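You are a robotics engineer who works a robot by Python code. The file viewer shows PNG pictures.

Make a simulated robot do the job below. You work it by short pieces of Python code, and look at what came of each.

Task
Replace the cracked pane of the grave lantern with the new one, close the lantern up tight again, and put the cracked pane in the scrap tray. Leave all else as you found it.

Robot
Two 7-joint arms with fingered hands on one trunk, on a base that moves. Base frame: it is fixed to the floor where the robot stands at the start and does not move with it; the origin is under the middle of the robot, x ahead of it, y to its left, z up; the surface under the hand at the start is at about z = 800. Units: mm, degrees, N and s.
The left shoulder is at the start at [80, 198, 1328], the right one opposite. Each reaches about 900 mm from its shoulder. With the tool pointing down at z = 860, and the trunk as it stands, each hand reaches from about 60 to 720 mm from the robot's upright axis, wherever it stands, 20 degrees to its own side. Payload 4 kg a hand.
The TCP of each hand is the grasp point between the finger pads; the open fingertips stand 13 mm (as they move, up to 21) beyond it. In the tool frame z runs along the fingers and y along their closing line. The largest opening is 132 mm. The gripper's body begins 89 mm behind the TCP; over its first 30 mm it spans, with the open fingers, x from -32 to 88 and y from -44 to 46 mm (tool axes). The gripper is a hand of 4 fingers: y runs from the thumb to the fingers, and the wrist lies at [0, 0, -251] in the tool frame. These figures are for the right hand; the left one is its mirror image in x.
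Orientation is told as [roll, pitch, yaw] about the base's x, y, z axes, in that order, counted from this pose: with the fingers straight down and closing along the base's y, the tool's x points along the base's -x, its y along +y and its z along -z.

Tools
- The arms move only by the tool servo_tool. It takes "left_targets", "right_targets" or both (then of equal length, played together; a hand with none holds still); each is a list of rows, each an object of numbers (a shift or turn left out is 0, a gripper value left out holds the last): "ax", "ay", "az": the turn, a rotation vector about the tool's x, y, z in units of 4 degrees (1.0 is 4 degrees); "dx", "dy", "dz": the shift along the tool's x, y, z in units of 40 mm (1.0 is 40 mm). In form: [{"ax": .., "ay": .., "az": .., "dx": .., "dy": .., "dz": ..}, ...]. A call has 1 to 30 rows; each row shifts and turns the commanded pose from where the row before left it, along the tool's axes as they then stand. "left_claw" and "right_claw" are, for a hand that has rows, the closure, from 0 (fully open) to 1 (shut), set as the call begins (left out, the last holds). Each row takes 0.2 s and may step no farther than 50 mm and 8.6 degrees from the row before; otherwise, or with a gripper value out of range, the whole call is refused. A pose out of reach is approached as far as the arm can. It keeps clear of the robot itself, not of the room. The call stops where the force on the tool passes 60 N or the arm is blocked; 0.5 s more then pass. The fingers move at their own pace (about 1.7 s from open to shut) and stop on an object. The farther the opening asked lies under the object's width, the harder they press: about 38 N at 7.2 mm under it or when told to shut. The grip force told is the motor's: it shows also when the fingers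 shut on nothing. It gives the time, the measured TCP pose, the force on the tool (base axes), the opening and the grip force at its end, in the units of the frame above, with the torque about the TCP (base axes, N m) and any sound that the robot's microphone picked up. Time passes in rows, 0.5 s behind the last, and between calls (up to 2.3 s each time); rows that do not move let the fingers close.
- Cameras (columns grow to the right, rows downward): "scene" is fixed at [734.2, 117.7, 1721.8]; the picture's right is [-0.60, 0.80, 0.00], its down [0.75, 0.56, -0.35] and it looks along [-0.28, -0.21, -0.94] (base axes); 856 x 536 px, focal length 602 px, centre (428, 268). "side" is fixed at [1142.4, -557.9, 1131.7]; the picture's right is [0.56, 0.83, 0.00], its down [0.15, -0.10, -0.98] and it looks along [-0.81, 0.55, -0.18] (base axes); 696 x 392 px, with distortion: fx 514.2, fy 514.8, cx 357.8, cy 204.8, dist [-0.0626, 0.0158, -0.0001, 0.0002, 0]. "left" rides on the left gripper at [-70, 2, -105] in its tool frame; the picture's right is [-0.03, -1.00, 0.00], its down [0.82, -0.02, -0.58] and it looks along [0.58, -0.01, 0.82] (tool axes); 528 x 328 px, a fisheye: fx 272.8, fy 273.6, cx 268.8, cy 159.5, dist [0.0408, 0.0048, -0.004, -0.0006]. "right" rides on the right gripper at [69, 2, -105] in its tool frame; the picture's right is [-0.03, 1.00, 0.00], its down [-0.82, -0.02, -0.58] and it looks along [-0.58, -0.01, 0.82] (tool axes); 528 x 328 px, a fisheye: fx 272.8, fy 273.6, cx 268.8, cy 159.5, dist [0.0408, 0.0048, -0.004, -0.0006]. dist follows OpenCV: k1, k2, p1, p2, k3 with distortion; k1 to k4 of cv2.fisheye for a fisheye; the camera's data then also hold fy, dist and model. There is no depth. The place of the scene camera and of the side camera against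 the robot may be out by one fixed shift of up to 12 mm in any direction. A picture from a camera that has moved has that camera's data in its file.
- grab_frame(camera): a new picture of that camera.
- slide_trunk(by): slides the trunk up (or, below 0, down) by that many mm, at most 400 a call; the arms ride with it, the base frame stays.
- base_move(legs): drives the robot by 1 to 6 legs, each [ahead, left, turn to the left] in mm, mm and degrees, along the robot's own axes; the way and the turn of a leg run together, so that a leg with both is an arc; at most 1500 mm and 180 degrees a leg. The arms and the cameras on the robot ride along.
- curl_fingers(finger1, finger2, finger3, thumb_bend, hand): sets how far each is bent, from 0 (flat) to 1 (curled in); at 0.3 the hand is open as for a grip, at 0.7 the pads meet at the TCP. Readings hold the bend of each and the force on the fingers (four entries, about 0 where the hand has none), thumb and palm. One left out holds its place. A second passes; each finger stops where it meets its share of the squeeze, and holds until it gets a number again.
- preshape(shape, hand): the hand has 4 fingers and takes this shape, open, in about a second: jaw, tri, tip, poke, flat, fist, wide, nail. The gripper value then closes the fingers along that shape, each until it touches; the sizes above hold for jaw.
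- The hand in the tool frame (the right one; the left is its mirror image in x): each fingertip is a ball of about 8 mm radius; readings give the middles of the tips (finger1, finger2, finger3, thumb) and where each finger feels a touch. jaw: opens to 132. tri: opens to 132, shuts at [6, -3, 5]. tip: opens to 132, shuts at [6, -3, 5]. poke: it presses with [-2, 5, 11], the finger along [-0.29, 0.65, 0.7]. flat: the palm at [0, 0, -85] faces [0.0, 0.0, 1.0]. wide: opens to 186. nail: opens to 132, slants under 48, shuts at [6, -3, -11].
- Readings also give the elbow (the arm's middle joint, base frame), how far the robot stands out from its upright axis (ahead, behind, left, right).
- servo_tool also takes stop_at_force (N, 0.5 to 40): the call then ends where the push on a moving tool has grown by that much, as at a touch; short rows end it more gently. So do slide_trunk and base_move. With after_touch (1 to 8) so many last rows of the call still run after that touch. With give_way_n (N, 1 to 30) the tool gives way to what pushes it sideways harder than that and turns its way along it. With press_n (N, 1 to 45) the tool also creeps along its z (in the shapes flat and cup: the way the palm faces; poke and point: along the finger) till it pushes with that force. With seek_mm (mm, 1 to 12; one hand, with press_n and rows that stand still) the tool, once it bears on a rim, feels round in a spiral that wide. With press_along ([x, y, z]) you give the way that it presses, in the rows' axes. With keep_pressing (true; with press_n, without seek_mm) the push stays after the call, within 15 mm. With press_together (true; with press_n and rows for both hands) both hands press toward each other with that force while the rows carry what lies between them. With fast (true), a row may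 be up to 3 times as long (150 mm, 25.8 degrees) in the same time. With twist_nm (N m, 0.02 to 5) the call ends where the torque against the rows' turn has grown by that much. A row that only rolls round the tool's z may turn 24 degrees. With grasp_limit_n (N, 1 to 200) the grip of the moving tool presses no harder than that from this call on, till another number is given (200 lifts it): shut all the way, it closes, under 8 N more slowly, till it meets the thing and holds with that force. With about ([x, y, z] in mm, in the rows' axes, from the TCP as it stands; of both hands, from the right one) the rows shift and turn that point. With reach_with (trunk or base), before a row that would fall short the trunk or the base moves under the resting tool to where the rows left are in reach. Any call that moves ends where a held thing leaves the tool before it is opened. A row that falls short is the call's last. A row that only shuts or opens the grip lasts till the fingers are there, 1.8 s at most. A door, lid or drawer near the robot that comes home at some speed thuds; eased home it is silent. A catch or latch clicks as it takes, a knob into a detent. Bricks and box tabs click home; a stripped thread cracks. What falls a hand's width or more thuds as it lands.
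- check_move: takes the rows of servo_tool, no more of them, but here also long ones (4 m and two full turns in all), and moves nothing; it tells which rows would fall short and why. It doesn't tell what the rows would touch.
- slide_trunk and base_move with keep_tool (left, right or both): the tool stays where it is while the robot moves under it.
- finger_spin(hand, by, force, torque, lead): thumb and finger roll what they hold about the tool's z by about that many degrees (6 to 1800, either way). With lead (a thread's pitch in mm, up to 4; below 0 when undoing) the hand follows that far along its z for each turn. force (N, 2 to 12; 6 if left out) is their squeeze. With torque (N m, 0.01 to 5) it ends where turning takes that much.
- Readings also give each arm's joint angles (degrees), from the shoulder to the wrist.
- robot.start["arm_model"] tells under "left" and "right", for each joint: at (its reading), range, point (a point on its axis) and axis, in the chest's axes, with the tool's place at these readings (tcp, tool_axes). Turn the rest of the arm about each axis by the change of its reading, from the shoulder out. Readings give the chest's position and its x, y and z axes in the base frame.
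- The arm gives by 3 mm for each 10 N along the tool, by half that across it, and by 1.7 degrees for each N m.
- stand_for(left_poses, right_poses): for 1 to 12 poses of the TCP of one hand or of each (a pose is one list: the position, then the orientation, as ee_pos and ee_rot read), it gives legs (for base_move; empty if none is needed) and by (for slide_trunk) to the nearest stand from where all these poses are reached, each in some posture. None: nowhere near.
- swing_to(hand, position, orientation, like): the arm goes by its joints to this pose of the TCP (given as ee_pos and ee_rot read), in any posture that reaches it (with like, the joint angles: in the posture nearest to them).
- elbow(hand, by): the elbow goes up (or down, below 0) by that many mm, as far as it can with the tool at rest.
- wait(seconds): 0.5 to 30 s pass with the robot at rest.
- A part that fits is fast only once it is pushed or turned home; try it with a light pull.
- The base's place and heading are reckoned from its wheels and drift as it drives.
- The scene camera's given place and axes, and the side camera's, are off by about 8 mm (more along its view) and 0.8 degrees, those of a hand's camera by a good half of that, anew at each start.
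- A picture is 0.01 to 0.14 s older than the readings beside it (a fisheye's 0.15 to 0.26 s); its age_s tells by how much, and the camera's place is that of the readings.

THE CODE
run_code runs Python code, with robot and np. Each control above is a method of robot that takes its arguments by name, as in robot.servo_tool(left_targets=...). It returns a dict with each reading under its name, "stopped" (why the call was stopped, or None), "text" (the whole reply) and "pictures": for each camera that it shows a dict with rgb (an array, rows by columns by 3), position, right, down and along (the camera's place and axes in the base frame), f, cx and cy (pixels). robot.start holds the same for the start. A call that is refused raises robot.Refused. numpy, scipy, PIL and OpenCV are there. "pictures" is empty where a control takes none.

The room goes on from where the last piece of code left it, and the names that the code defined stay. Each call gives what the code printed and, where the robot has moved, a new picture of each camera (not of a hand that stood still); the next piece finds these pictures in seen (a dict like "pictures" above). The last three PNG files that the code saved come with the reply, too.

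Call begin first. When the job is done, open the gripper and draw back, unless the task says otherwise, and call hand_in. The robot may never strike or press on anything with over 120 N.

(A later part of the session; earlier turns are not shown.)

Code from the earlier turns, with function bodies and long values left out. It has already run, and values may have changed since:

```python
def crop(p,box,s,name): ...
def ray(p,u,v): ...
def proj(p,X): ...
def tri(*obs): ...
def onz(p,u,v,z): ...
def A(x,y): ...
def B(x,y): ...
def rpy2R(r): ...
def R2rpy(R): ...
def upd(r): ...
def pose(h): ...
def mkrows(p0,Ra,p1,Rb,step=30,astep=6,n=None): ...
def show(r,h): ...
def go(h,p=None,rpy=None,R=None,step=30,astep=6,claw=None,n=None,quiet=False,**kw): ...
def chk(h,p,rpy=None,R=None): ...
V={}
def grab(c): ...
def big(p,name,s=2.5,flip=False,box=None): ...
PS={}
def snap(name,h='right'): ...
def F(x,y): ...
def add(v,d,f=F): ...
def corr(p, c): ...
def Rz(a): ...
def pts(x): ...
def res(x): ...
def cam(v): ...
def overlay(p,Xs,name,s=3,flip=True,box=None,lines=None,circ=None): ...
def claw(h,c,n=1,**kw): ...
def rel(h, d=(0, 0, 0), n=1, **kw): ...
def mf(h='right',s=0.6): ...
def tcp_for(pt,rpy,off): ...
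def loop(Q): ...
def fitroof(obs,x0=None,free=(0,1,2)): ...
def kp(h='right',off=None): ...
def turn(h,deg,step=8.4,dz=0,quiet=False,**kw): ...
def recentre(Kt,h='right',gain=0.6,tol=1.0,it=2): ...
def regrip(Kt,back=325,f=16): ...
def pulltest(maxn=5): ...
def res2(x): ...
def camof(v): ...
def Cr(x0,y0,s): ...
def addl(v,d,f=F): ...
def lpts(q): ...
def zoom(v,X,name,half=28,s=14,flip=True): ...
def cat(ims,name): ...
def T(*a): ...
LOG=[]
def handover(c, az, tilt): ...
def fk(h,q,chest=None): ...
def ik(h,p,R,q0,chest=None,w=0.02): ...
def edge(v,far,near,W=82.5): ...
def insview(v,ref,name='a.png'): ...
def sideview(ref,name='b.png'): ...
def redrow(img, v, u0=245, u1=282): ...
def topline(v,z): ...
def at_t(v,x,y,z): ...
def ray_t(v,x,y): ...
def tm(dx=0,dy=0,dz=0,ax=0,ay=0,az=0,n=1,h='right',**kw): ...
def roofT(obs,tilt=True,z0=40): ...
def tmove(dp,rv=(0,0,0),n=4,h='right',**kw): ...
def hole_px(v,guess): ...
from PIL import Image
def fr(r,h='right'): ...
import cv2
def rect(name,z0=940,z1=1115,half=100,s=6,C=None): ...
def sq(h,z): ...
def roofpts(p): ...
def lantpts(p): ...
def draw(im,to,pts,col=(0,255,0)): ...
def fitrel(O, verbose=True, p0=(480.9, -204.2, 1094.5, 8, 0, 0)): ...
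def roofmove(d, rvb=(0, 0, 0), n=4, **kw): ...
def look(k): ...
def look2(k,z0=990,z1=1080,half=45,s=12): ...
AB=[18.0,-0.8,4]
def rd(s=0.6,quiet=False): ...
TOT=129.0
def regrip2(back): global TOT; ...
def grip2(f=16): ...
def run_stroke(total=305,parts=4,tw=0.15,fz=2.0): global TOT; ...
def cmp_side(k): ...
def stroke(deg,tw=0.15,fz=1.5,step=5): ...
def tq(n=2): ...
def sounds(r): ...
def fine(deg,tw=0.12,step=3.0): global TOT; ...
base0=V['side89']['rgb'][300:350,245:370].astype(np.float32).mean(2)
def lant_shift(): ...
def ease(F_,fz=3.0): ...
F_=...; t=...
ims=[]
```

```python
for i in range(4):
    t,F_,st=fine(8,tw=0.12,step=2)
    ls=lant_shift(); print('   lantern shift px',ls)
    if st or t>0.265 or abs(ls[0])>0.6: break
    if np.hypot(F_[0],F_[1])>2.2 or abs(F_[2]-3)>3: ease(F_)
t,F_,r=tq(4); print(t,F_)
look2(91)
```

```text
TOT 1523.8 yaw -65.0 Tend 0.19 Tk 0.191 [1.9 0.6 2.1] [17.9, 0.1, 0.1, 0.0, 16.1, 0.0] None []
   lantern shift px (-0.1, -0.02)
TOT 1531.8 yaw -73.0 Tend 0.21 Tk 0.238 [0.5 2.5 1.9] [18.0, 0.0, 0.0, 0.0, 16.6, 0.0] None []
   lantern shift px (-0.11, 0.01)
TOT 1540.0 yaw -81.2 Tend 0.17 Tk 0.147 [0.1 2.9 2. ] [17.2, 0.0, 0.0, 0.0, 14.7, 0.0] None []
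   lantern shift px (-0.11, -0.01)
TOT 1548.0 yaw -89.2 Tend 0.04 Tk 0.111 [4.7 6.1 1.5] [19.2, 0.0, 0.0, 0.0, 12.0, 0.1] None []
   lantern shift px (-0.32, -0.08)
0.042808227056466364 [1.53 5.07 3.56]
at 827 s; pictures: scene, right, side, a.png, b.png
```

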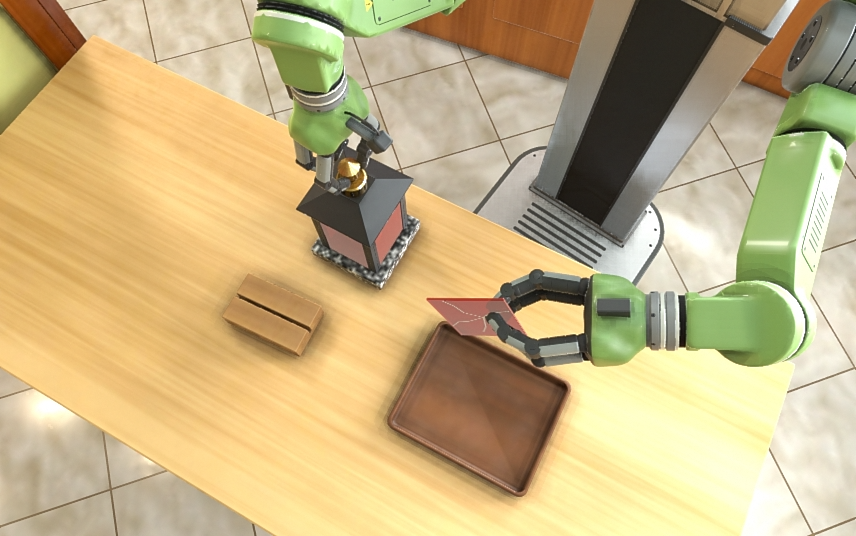

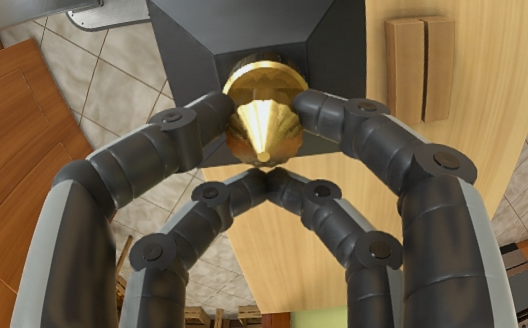

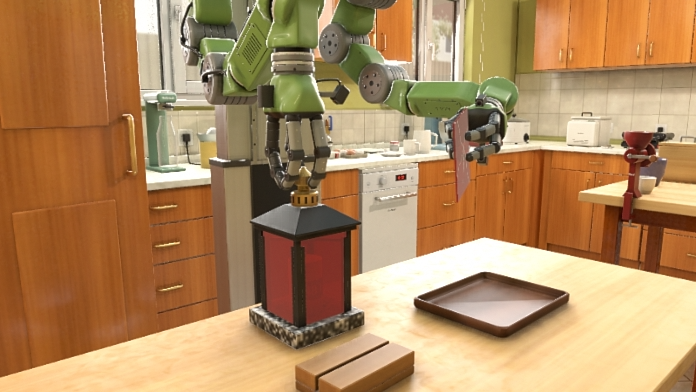

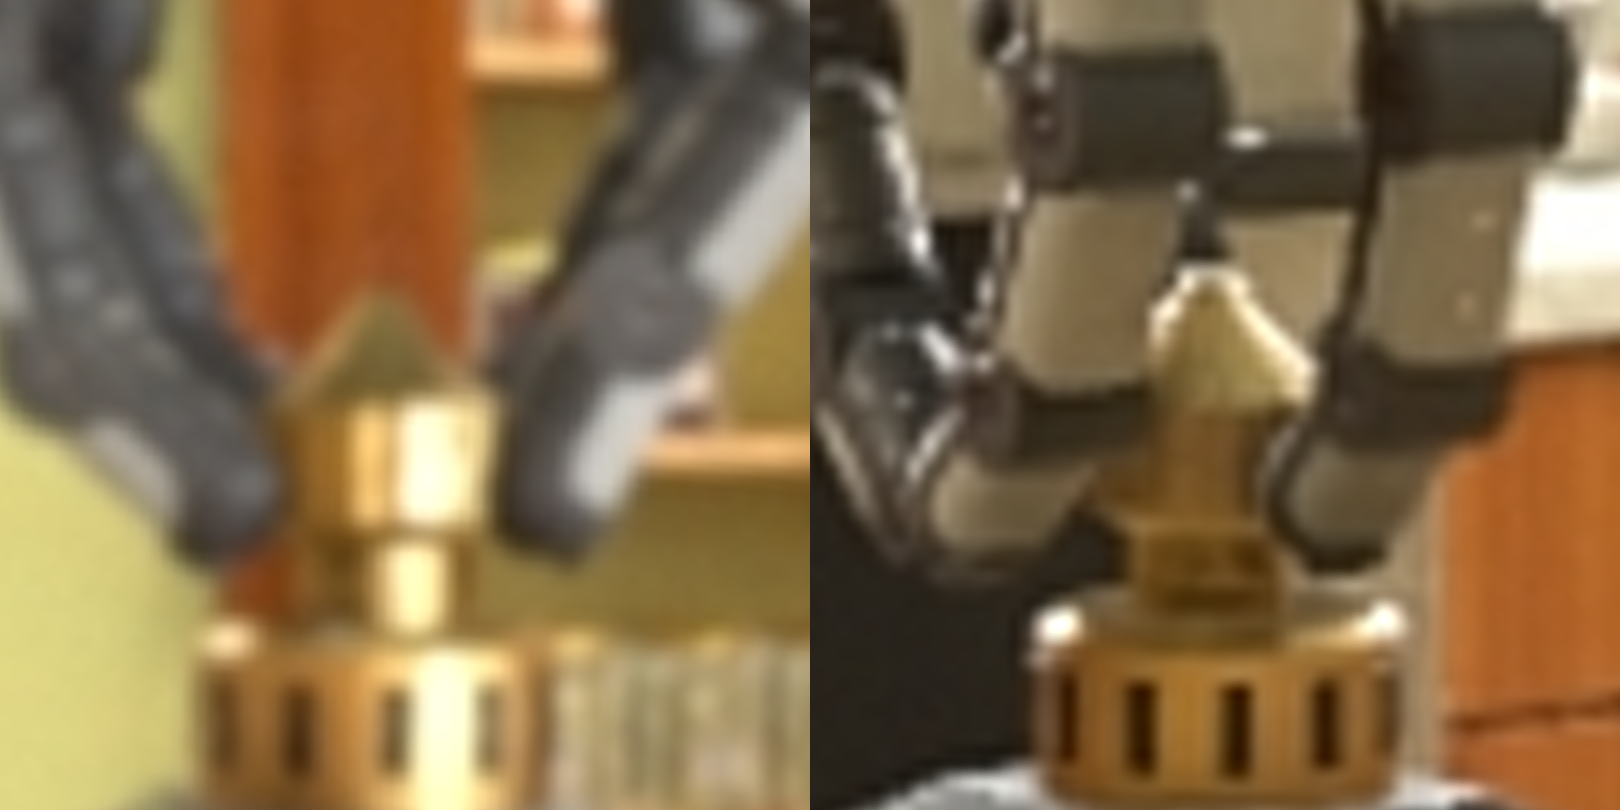

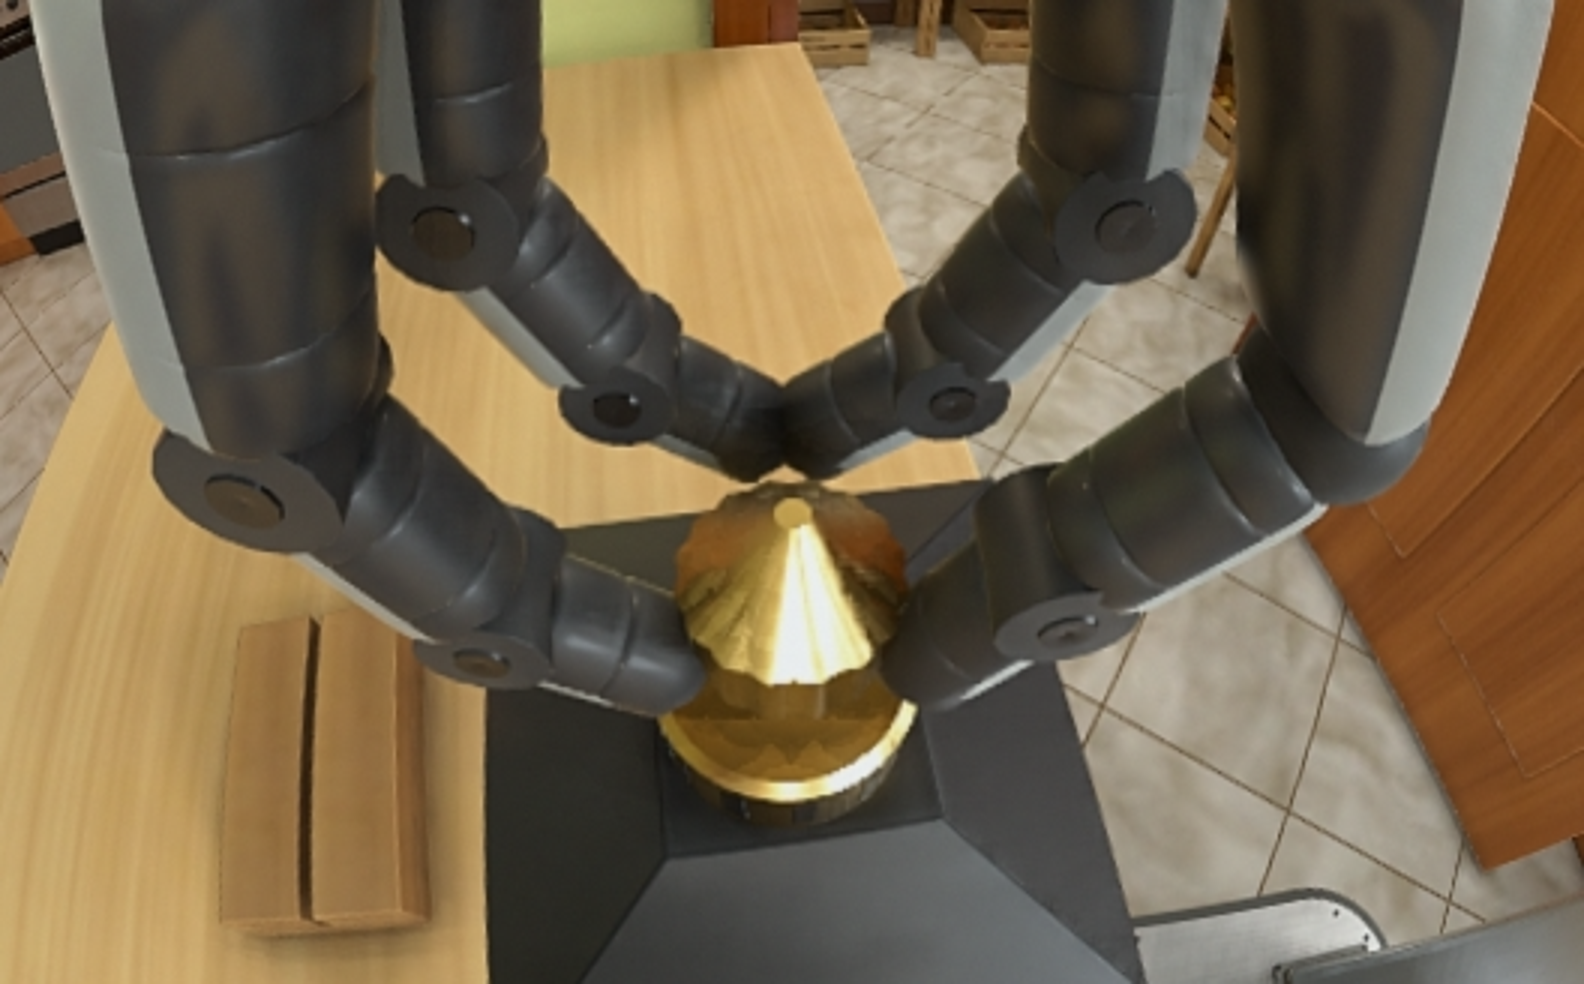

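```python
KZ0=1027.6+1.25*TOT/360
regrip2(97)
print(lant_shift())
snap('r92','right'); big(V['r92'],'/tmp/a.png',3,True)
cmp_side(92)
```

```text
before grip [ 480.1 -208.4 1026.8] [-0.2, 0.1, 7.6] [0.8, -17.0, 78.5, 46.4, 127.3, 138.0, 28.9]
(-0.32, -0.05)
at 836 s; pictures: scene, right, side, a.png, c.png
```

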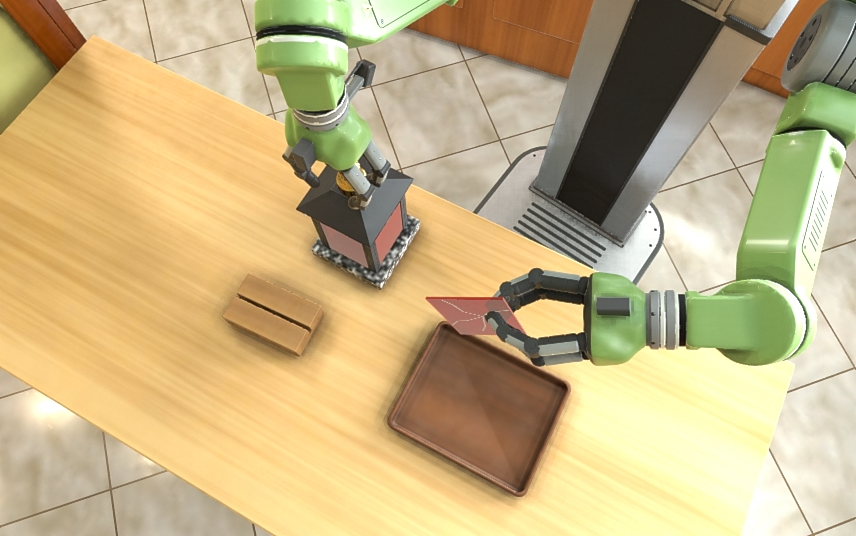

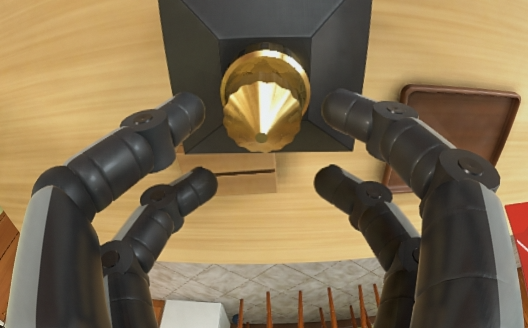

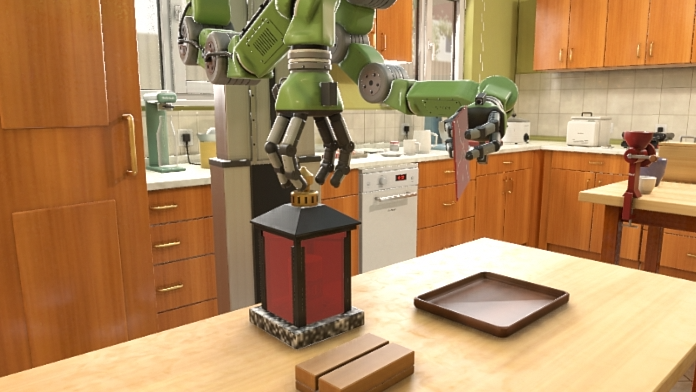

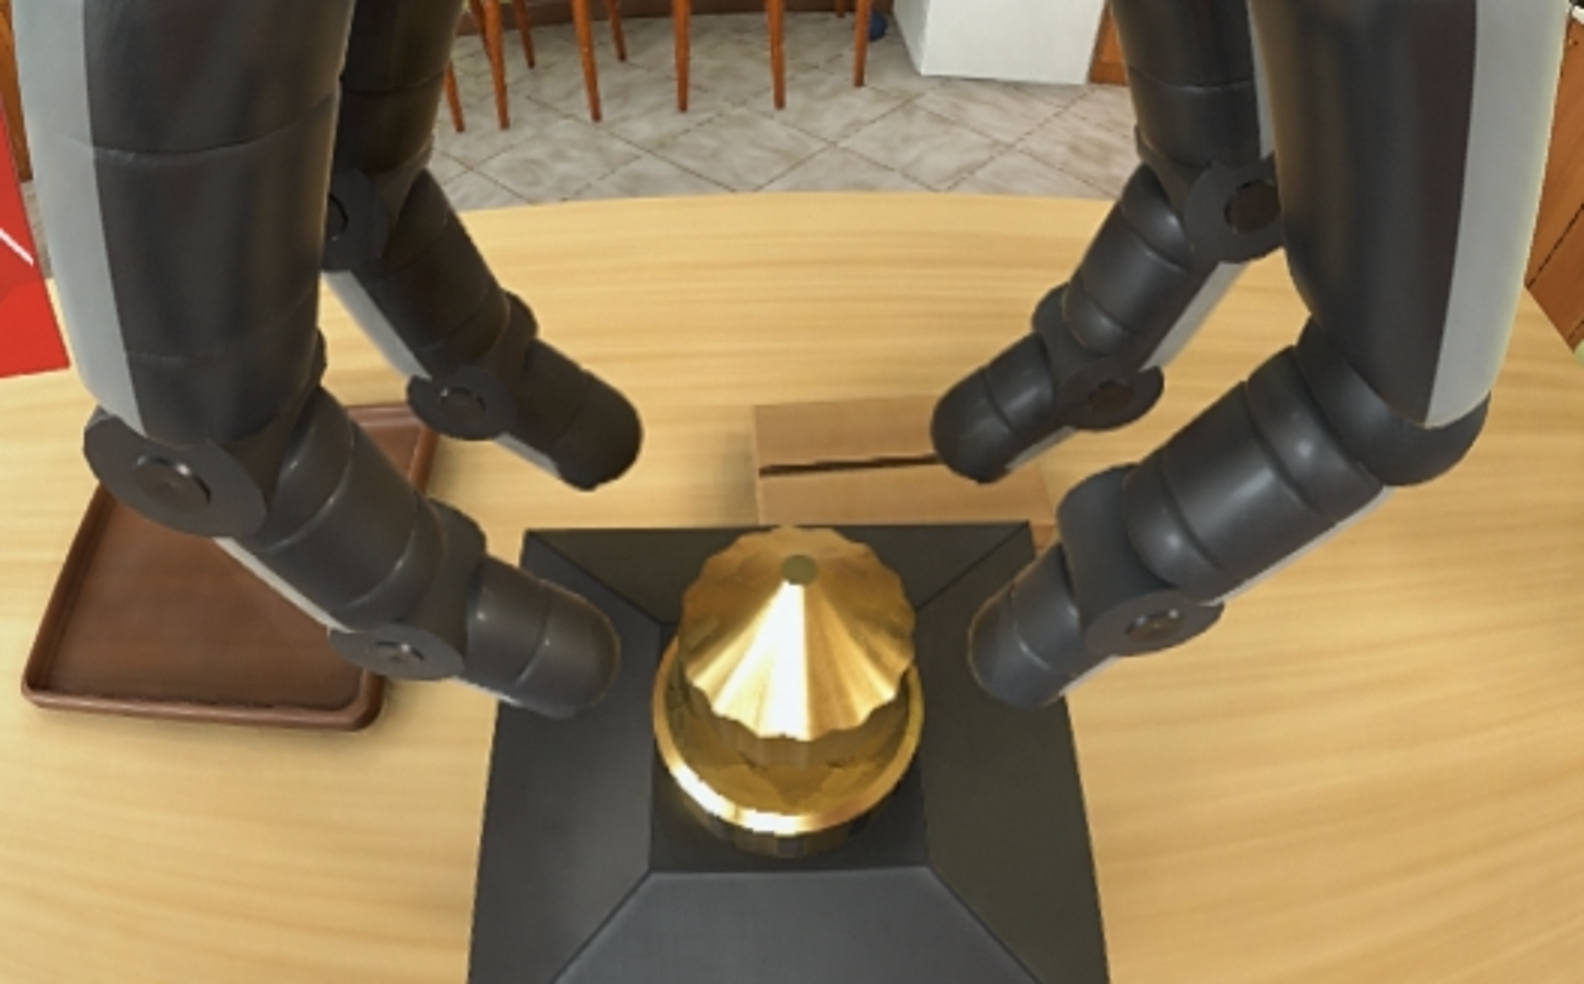

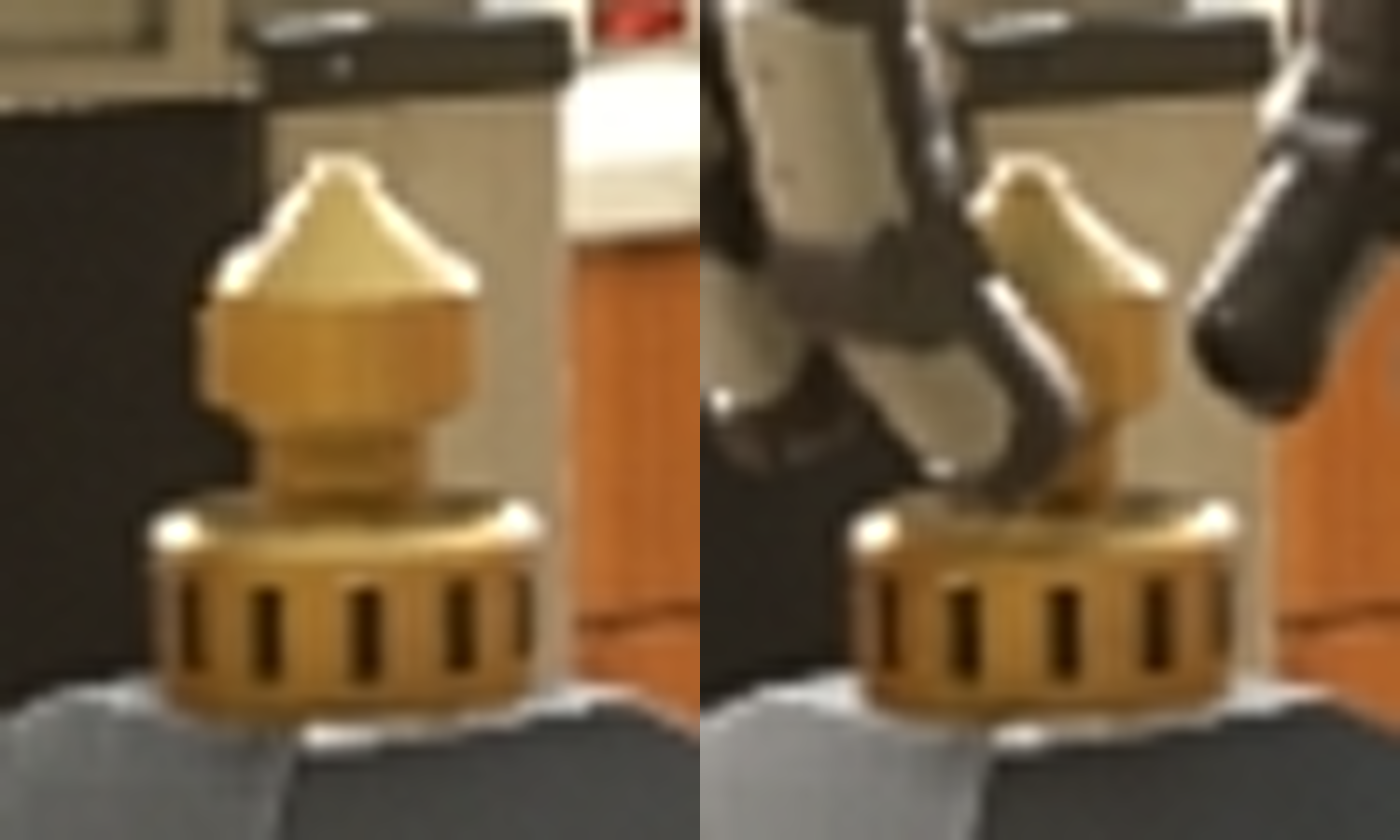

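```python
grip2(24)
t,F_,r=tq(2); print(t,F_)
snap('r93','right')
for i in range(5):
    t,F_,st=fine(3.5,tw=0.25,step=1.2)
    ls=lant_shift(); print('   lantern shift px',ls)
    if st or t>0.235 or abs(ls[0])>0.8 or np.hypot(F_[0],F_[1])>4: break
t,F_,r=tq(4); print(t,F_)
snap('r94','right')
ims=[]
for k in ['r92','r93','r94']:
    a=V[k]['rgb'][::-1,::-1]
    ims.append(cv2.resize(a[150:300,195:335],None,fx=4,fy=4,interpolation=cv2.INTER_CUBIC))
Image.fromarray(np.hstack(ims)).save('/tmp/a.png')
```

```text
kp [ 480.8 -208.5 1026.3] yaw [-0.2, 0.1, 7.6] J7 29.0 mF [-0.47, 0.16, -0.22] T [0.03, -0.02, 0.02] ff [20.1, 0.0, 0.0, 0.1, 20.0, 0.1] []
-0.0014236877893821004 [-0.76  0.07 -0.25]
TOT 1551.4 yaw 4.2 Tend 0.07 Tk 0.024 [ 0.3 -0.8  0. ] [21.0, 0.1, 0.0, 0.1, 21.8, 0.0] None []
   lantern shift px (-0.3, -0.06)
TOT 1554.6 yaw 1.0 Tend 0.17 Tk 0.134 [ 0.4 -0.8  0.2] [20.4, 0.0, 0.1, 0.0, 21.4, 0.0] None []
   lantern shift px (-0.32, -0.06)
TOT 1558.1 yaw -2.5 Tend 0.23 Tk 0.216 [-0.9 -1.9 -0.1] [20.3, 0.0, 0.0, 0.0, 22.4, 0.0] None []
   lantern shift px (-0.29, -0.06)
TOT 1561.8 yaw -6.2 Tend 0.33 Tk 0.247 [-1.7 -2.5  0.2] [20.4, 0.0, 0.1, 0.0, 22.8, 0.1] None []
   lantern shift px (-0.28, -0.07)
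0.25112354631345557 [-1.7  -2.33  0.09]
at 851 s; pictures: scene, right, side, a.png
```

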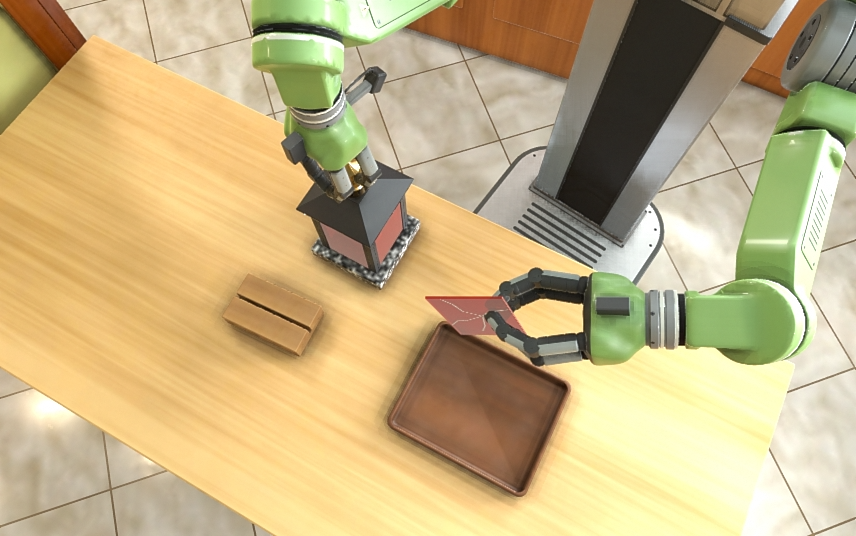

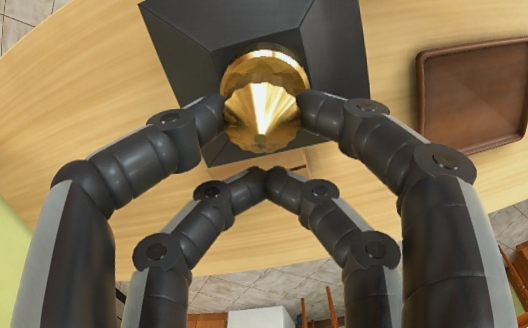

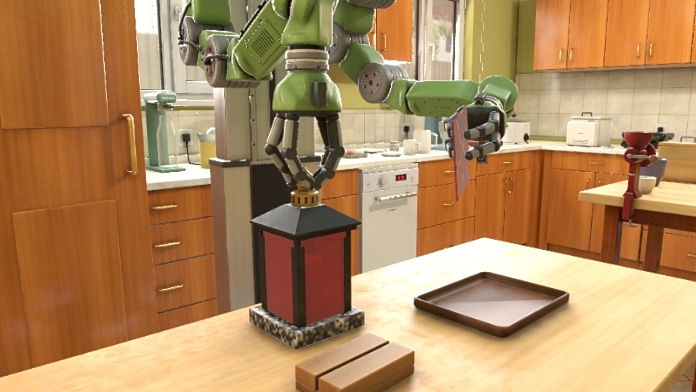

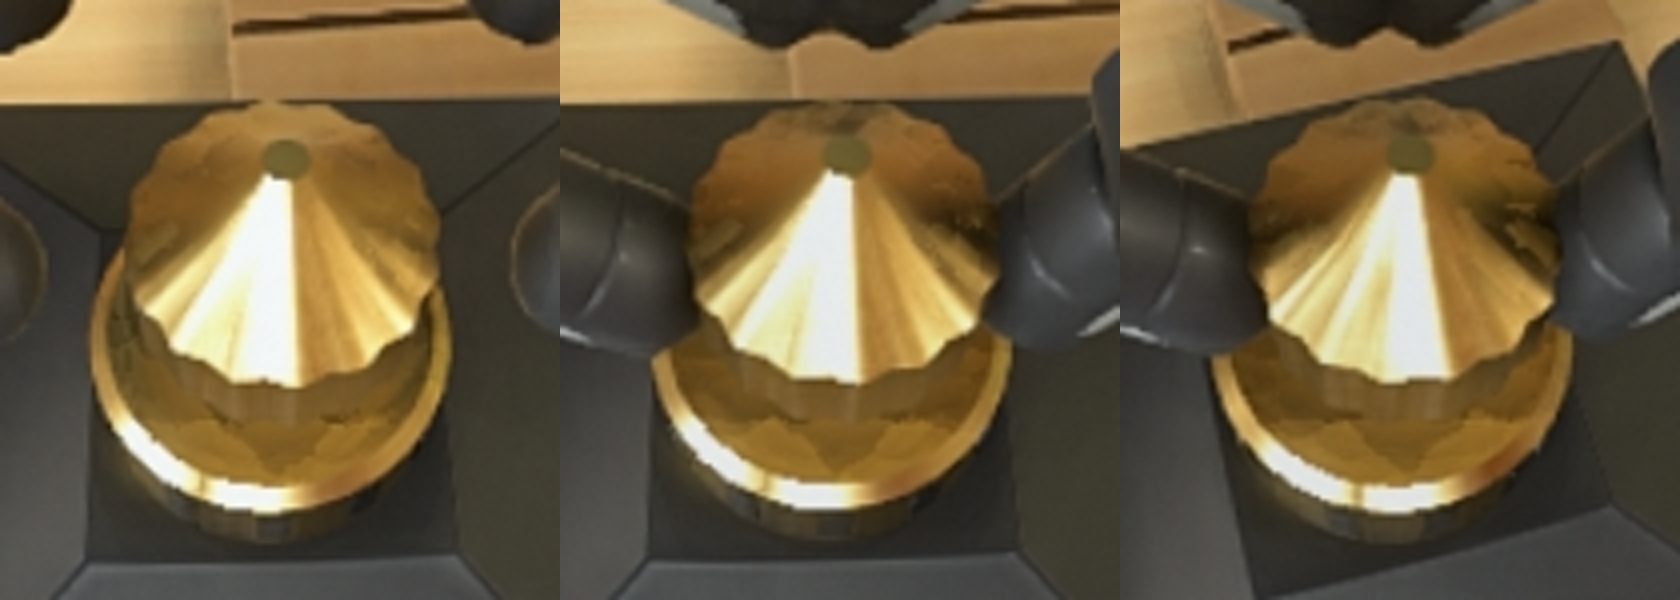

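```python
r=turn('right',-4,step=2,about=AB,quiet=True)
r=claw('right',0.6,n=3)
r=rel('right',(0,0,50),n=5)
r=go('right',(490,-400,1080),[0,0,8],step=25)
print(r['chest position'], r['left_ee_pos'], r['left_ee_rot'], r['left_joint angles'], r['left_elbow'])
cmp_side(95)
V['scene95']=grab('scene'); snap('l95','left'); snap('r95','right')
crop(V['scene95'],(380,260,700,520),4,'/tmp/a.png')
crop(V['side95'],(400,60,600,350),4,'/tmp/b.png')
```

```text
right t 853.3 pos [499.3, -205.7, 1031.3] rot [-0.3, 0.1, -2.6] F [0.2, -0.9, 0.5] T [0.01, 0.01, 0.0] w 52.6 gf 0.0 stop None
  tips [[18.1, 35.0, 5.6], [-18.4, 33.2, 5.4], [-17.9, -33.8, 4.6], [19.2, -34.8, 4.9]] ff [0.0, 0.1, 0.1, 0.0, 0.0, 0.0]
right t 854.8 pos [499.1, -208.7, 1081.4] rot [-0.3, 0.2, -2.3] F [0.2, 0.5, 0.3] T [0.02, 0.01, 0.0] w 52.1 gf 0.1 stop None
right t 857.0 pos [489.1, -400.1, 1080.5] rot [0.2, -0.3, 7.8] F [0.9, 0.1, 0.6] T [0.03, -0.05, -0.01] w 52.1 gf 0.1 stop None
[2.3, -1.4, 1433.6] [541.1, 66.5, 1071.4] [-0.7, 72.0, 119.3] [12.5, -34.4, 75.5, 48.1, -133.9, 86.8, -20.8] [123.2, 204.5, 1191.6]
at 858 s; pictures: scene, right, side, c.png, a.png, b.png
```

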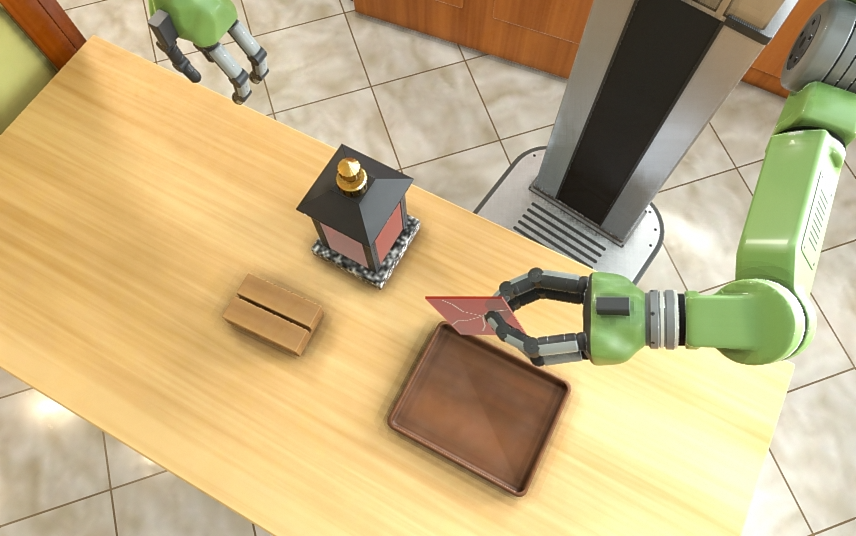

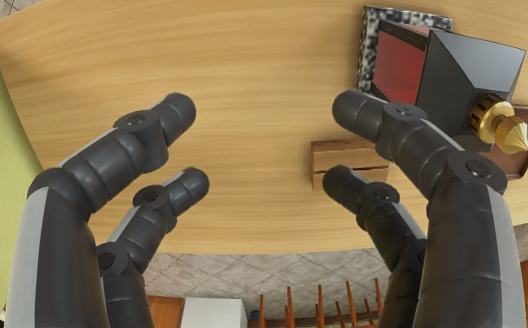

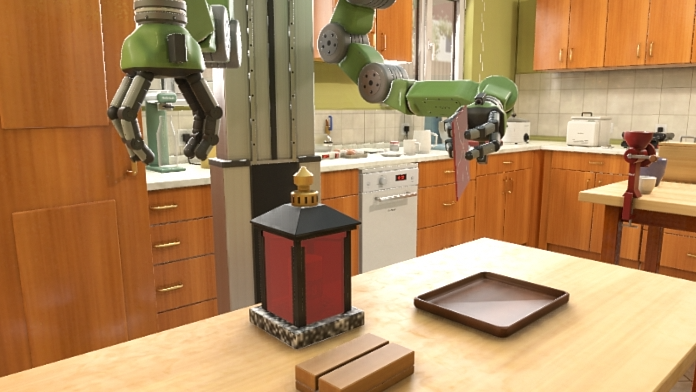

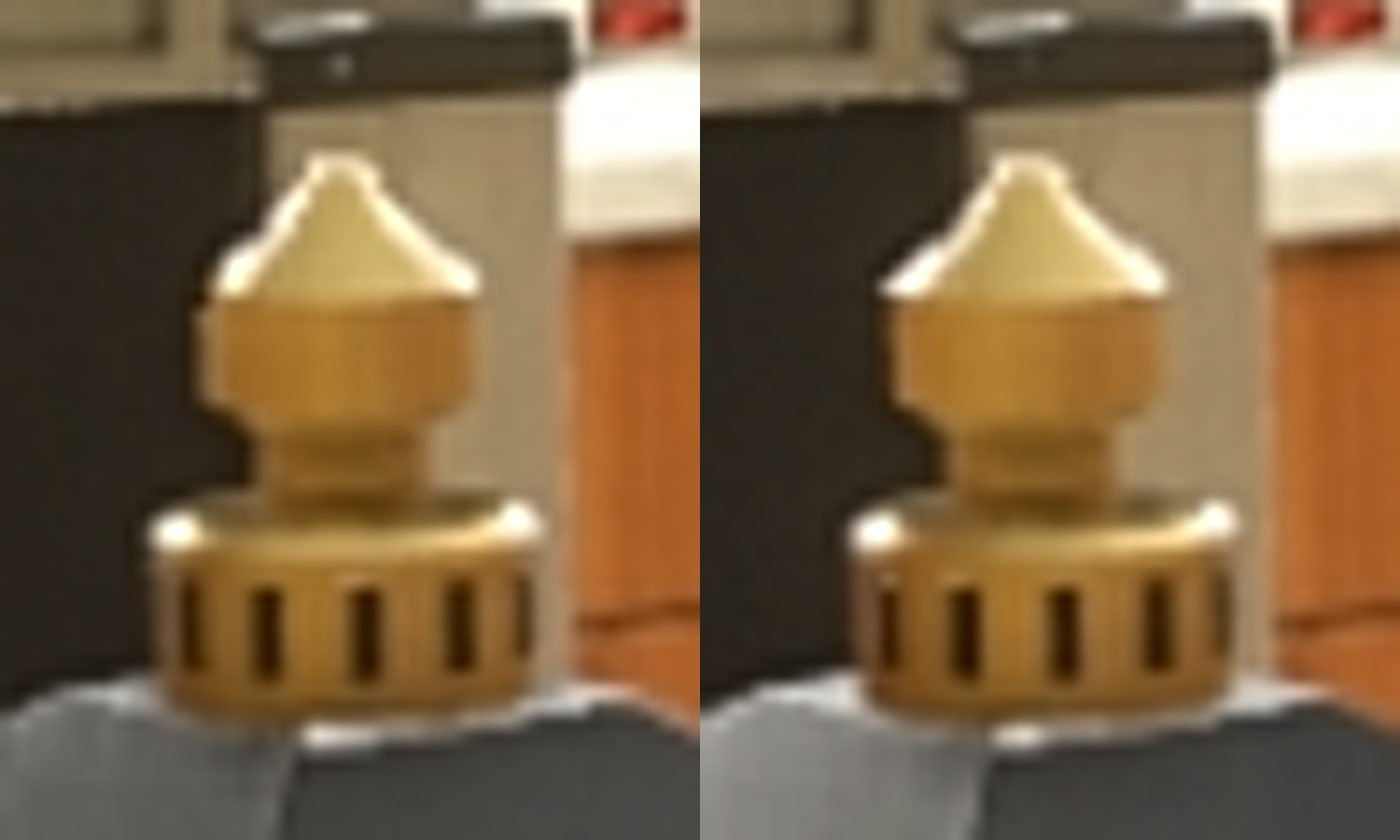

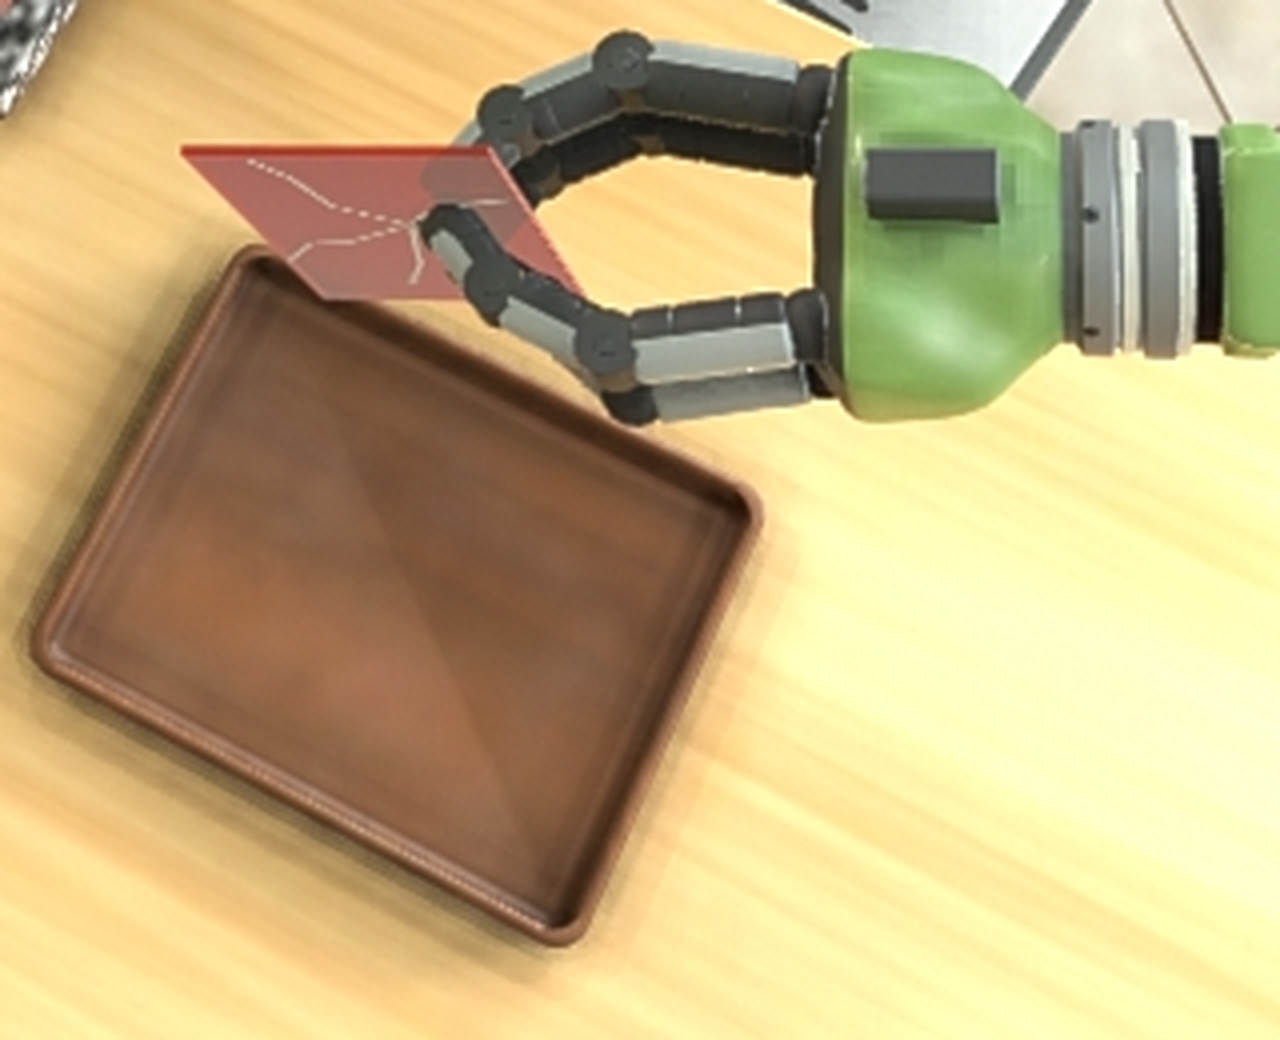

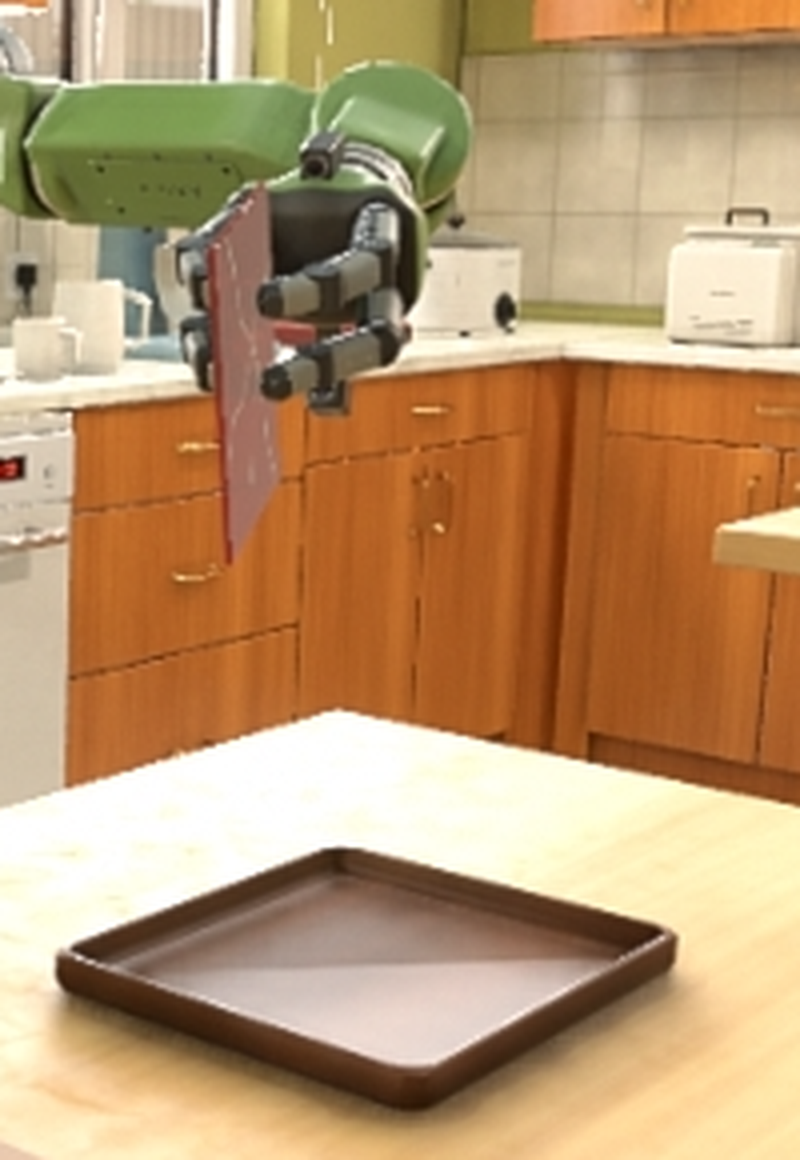

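```python
Cs=Cr(380,260,4); Cd=Cr(400,60,4)
sc_=cam('scene95'); sd_=cam('side95')
pts={'tf':((181,150),(213,247)),'tn':((492,149),(262,184)),'bf':((322,299),(229,562)),'bn':((583,298),(279,492))}
pL,RL=pose('left')
def tri2(a,b):
    A=np.zeros((3,3));B=np.zeros(3);L=[]
    for c,(u,v) in ((sc_,a),(sd_,b)):
        rr=ray(c,u,v); 
        d=np.array(rr[1] if isinstance(rr,tuple) else rr,float).ravel(); d/=np.linalg.norm(d); o=np.array(c['position'],float)
        M=np.eye(3)-np.outer(d,d); A+=M; B+=M@o; L.append((M,o))
    X=np.linalg.solve(A,B); return X,np.linalg.norm(L[0][0]@(X-L[0][1]))
for k,(a,b) in pts.items():
    X,e=tri2(Cs(*a),Cd(*b)); print(k,X.round(1),round(e,1),(RL.T@(X-pL)).round(1))
tr={'a':((247,246),(57,960)),'b':((762,503),(340,848)),'c':((573,944),(677,936)),'d':((33,655),(415,1070))}
for k,(a,b) in tr.items():
    X,e=tri2(Cs(*a),Cd(*b)); print(k,X.round(1),round(e,1))
for k,a in {'fa':(262,297),'fb':(733,520),'fc':(557,905),'fd':(72,645)}.items():
    print(k,np.round(onz(sc_,*Cs(*a),803),1))
def layR(th,yaw=10,sg=-1):
    d=np.array([np.cos(np.radians(yaw)),np.sin(np.radians(yaw)),0]); t=np.radians(th); Z=np.array([0,0,1.])
    z=np.sin(t)*d-np.cos(t)*Z; y=sg*(np.cos(t)*d+np.sin(t)*Z); return np.c_[np.cross(y,z),y,z]
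for th,p in [(0,(590,100,960)),(50,(595,100,900)),(50,(595,100,847)),(0,(545,95,818))]:
    print(th,p,np.round(R2rpy(layR(th)),1)); print(chk('left',p,R=layR(th)))
```

```text
tf [ 583.3   -6.  1114.9] 0.4 [65.5 -0.9 66.6]
tn [ 541.1   62.1 1139. ] 0.1 [ 63.7   1.6 -17.1]
bf [561.5  32.4 986.2] 1.9 [-70.5  -0.6  64.3]
bn [ 519.4  100.1 1005.6] 0.4 [-76.8   1.9 -17.5]
a [521.4 -22.  814.2] 1.3
b [484.7 192.6 815. ] 2.3
c [656.7 222.1 814.4] 2.8
d [693.4   7.2 818.8] 3.0
fa [533.   -5.7 803. ]
fb [495.4 189.7 803. ]
fc [650.6 213.1 803. ]
fd [683.5  16.7 803. ]
0 (590, 100, 960) [  0.   0. 100.]
left hand would fall short: row 5, 6, 7, 8, 9, 10 (row 5: joint 3, 5 at its end (1 is at the shoulder); short by 12.0 mm and 7.0 degrees; another posture of the arm reaches the last pose; with reach_with the robot looks for a place from which the rows are in reach)
left fingertips at the last pose, as now bent (base frame): [[580.0, 117.0, 953.0], [586.0, 82.0, 952.0], [599.0, 84.0, 953.0], [593.0, 119.0, 953.0]]
50 (595, 100, 900) [-50.   0. 100.]
left hand would fall short: row 7, 8, 9, 10, 11 (row 7: joint 3, 5 at its end (1 is at the shoulder); short by 7.0 mm and 4.0 degrees; another posture of the arm reaches the last pose; with reach_with the robot looks for a place from which the rows are in reach)
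left fingertips at the last pose, as now bent (base frame): [[590.0, 118.0, 889.0], [597.0, 83.0, 888.0], [605.0, 84.0, 899.0], [598.0, 119.0, 899.0]]
50 (595, 100, 847) [-50.   0. 100.]
left hand would fall short: row 8, 9, 10, 11 (row 8: joint 3, 5 at its end (1 is at the shoulder); short by 19.0 mm and 7.0 degrees; another posture of the arm reaches the last pose; with reach_with the robot looks for a place from which the rows are in reach)
left fingertips at the last pose, as now bent (base frame): [[590.0, 118.0, 836.0], [597.0, 83.0, 835.0], [605.0, 84.0, 846.0], [598.0, 120.0, 846.0]]
0 (545, 95, 818) [  0.   0. 100.]
left hand would fall short: row 6, 7, 8, 9, 10 (row 6: joint 4, 5 at its end (1 is at the shoulder); short by 25.0 mm and 8.0 degrees; another posture of the arm reaches the last pose; with reach_with the robot looks for a place from which the rows are in reach)
left fingertips at the last pose, as now bent (base frame): [[535.0, 112.0, 811.0], [541.0, 77.0, 810.0], [554.0, 79.0, 811.0], [547.0, 114.0, 811.0]]
at 858 s; pictures: scene, side
```

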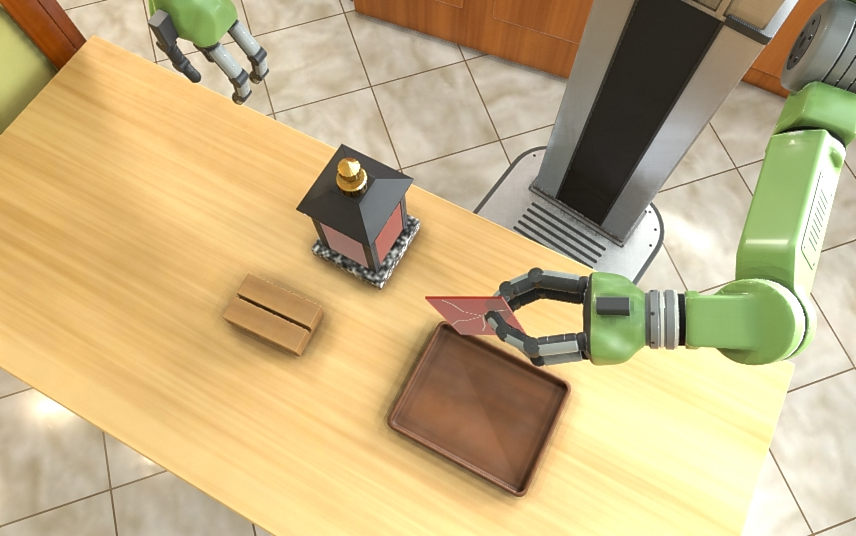

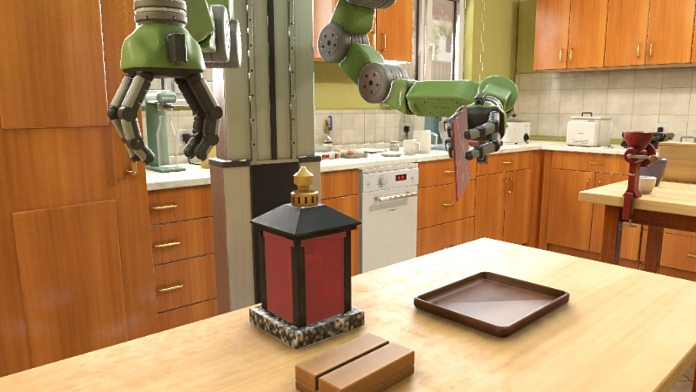

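```python
r=robot.wait(seconds=0.5); upd(r)
q0=np.array(r['left_joint angles']); print(q0, robot.start['arm_model']['left']['range'], robot.start.get('left_joint angles'))
print(fk('left',q0))
print(ik('left',np.array([595,100,900.]),layR(50),q0))
print(r['chest position'],r['chest axes'])
import dis
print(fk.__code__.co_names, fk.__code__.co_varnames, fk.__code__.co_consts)
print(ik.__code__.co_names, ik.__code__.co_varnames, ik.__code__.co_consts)
```

```text
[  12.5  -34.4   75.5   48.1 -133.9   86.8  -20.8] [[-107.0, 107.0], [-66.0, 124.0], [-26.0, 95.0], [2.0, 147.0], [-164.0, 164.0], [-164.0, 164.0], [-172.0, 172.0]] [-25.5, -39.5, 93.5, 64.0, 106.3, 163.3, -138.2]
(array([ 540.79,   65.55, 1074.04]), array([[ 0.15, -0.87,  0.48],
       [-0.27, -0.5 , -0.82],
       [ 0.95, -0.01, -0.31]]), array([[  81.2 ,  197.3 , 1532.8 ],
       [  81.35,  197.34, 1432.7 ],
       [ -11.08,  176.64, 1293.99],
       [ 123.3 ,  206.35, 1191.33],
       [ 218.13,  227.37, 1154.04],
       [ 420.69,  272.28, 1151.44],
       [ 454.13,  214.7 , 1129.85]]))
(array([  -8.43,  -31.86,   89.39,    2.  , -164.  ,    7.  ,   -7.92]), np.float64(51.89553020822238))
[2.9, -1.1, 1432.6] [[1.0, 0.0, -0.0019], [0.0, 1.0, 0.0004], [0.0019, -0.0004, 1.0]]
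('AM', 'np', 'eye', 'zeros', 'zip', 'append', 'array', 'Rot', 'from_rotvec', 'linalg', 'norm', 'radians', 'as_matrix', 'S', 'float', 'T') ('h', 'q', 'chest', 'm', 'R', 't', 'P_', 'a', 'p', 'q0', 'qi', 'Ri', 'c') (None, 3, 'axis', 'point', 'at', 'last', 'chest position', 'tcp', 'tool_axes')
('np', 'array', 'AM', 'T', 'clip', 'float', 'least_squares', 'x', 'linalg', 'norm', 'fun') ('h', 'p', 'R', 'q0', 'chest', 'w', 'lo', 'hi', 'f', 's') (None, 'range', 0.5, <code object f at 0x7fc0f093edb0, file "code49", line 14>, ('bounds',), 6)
at 859 s; pictures: scene, side
```

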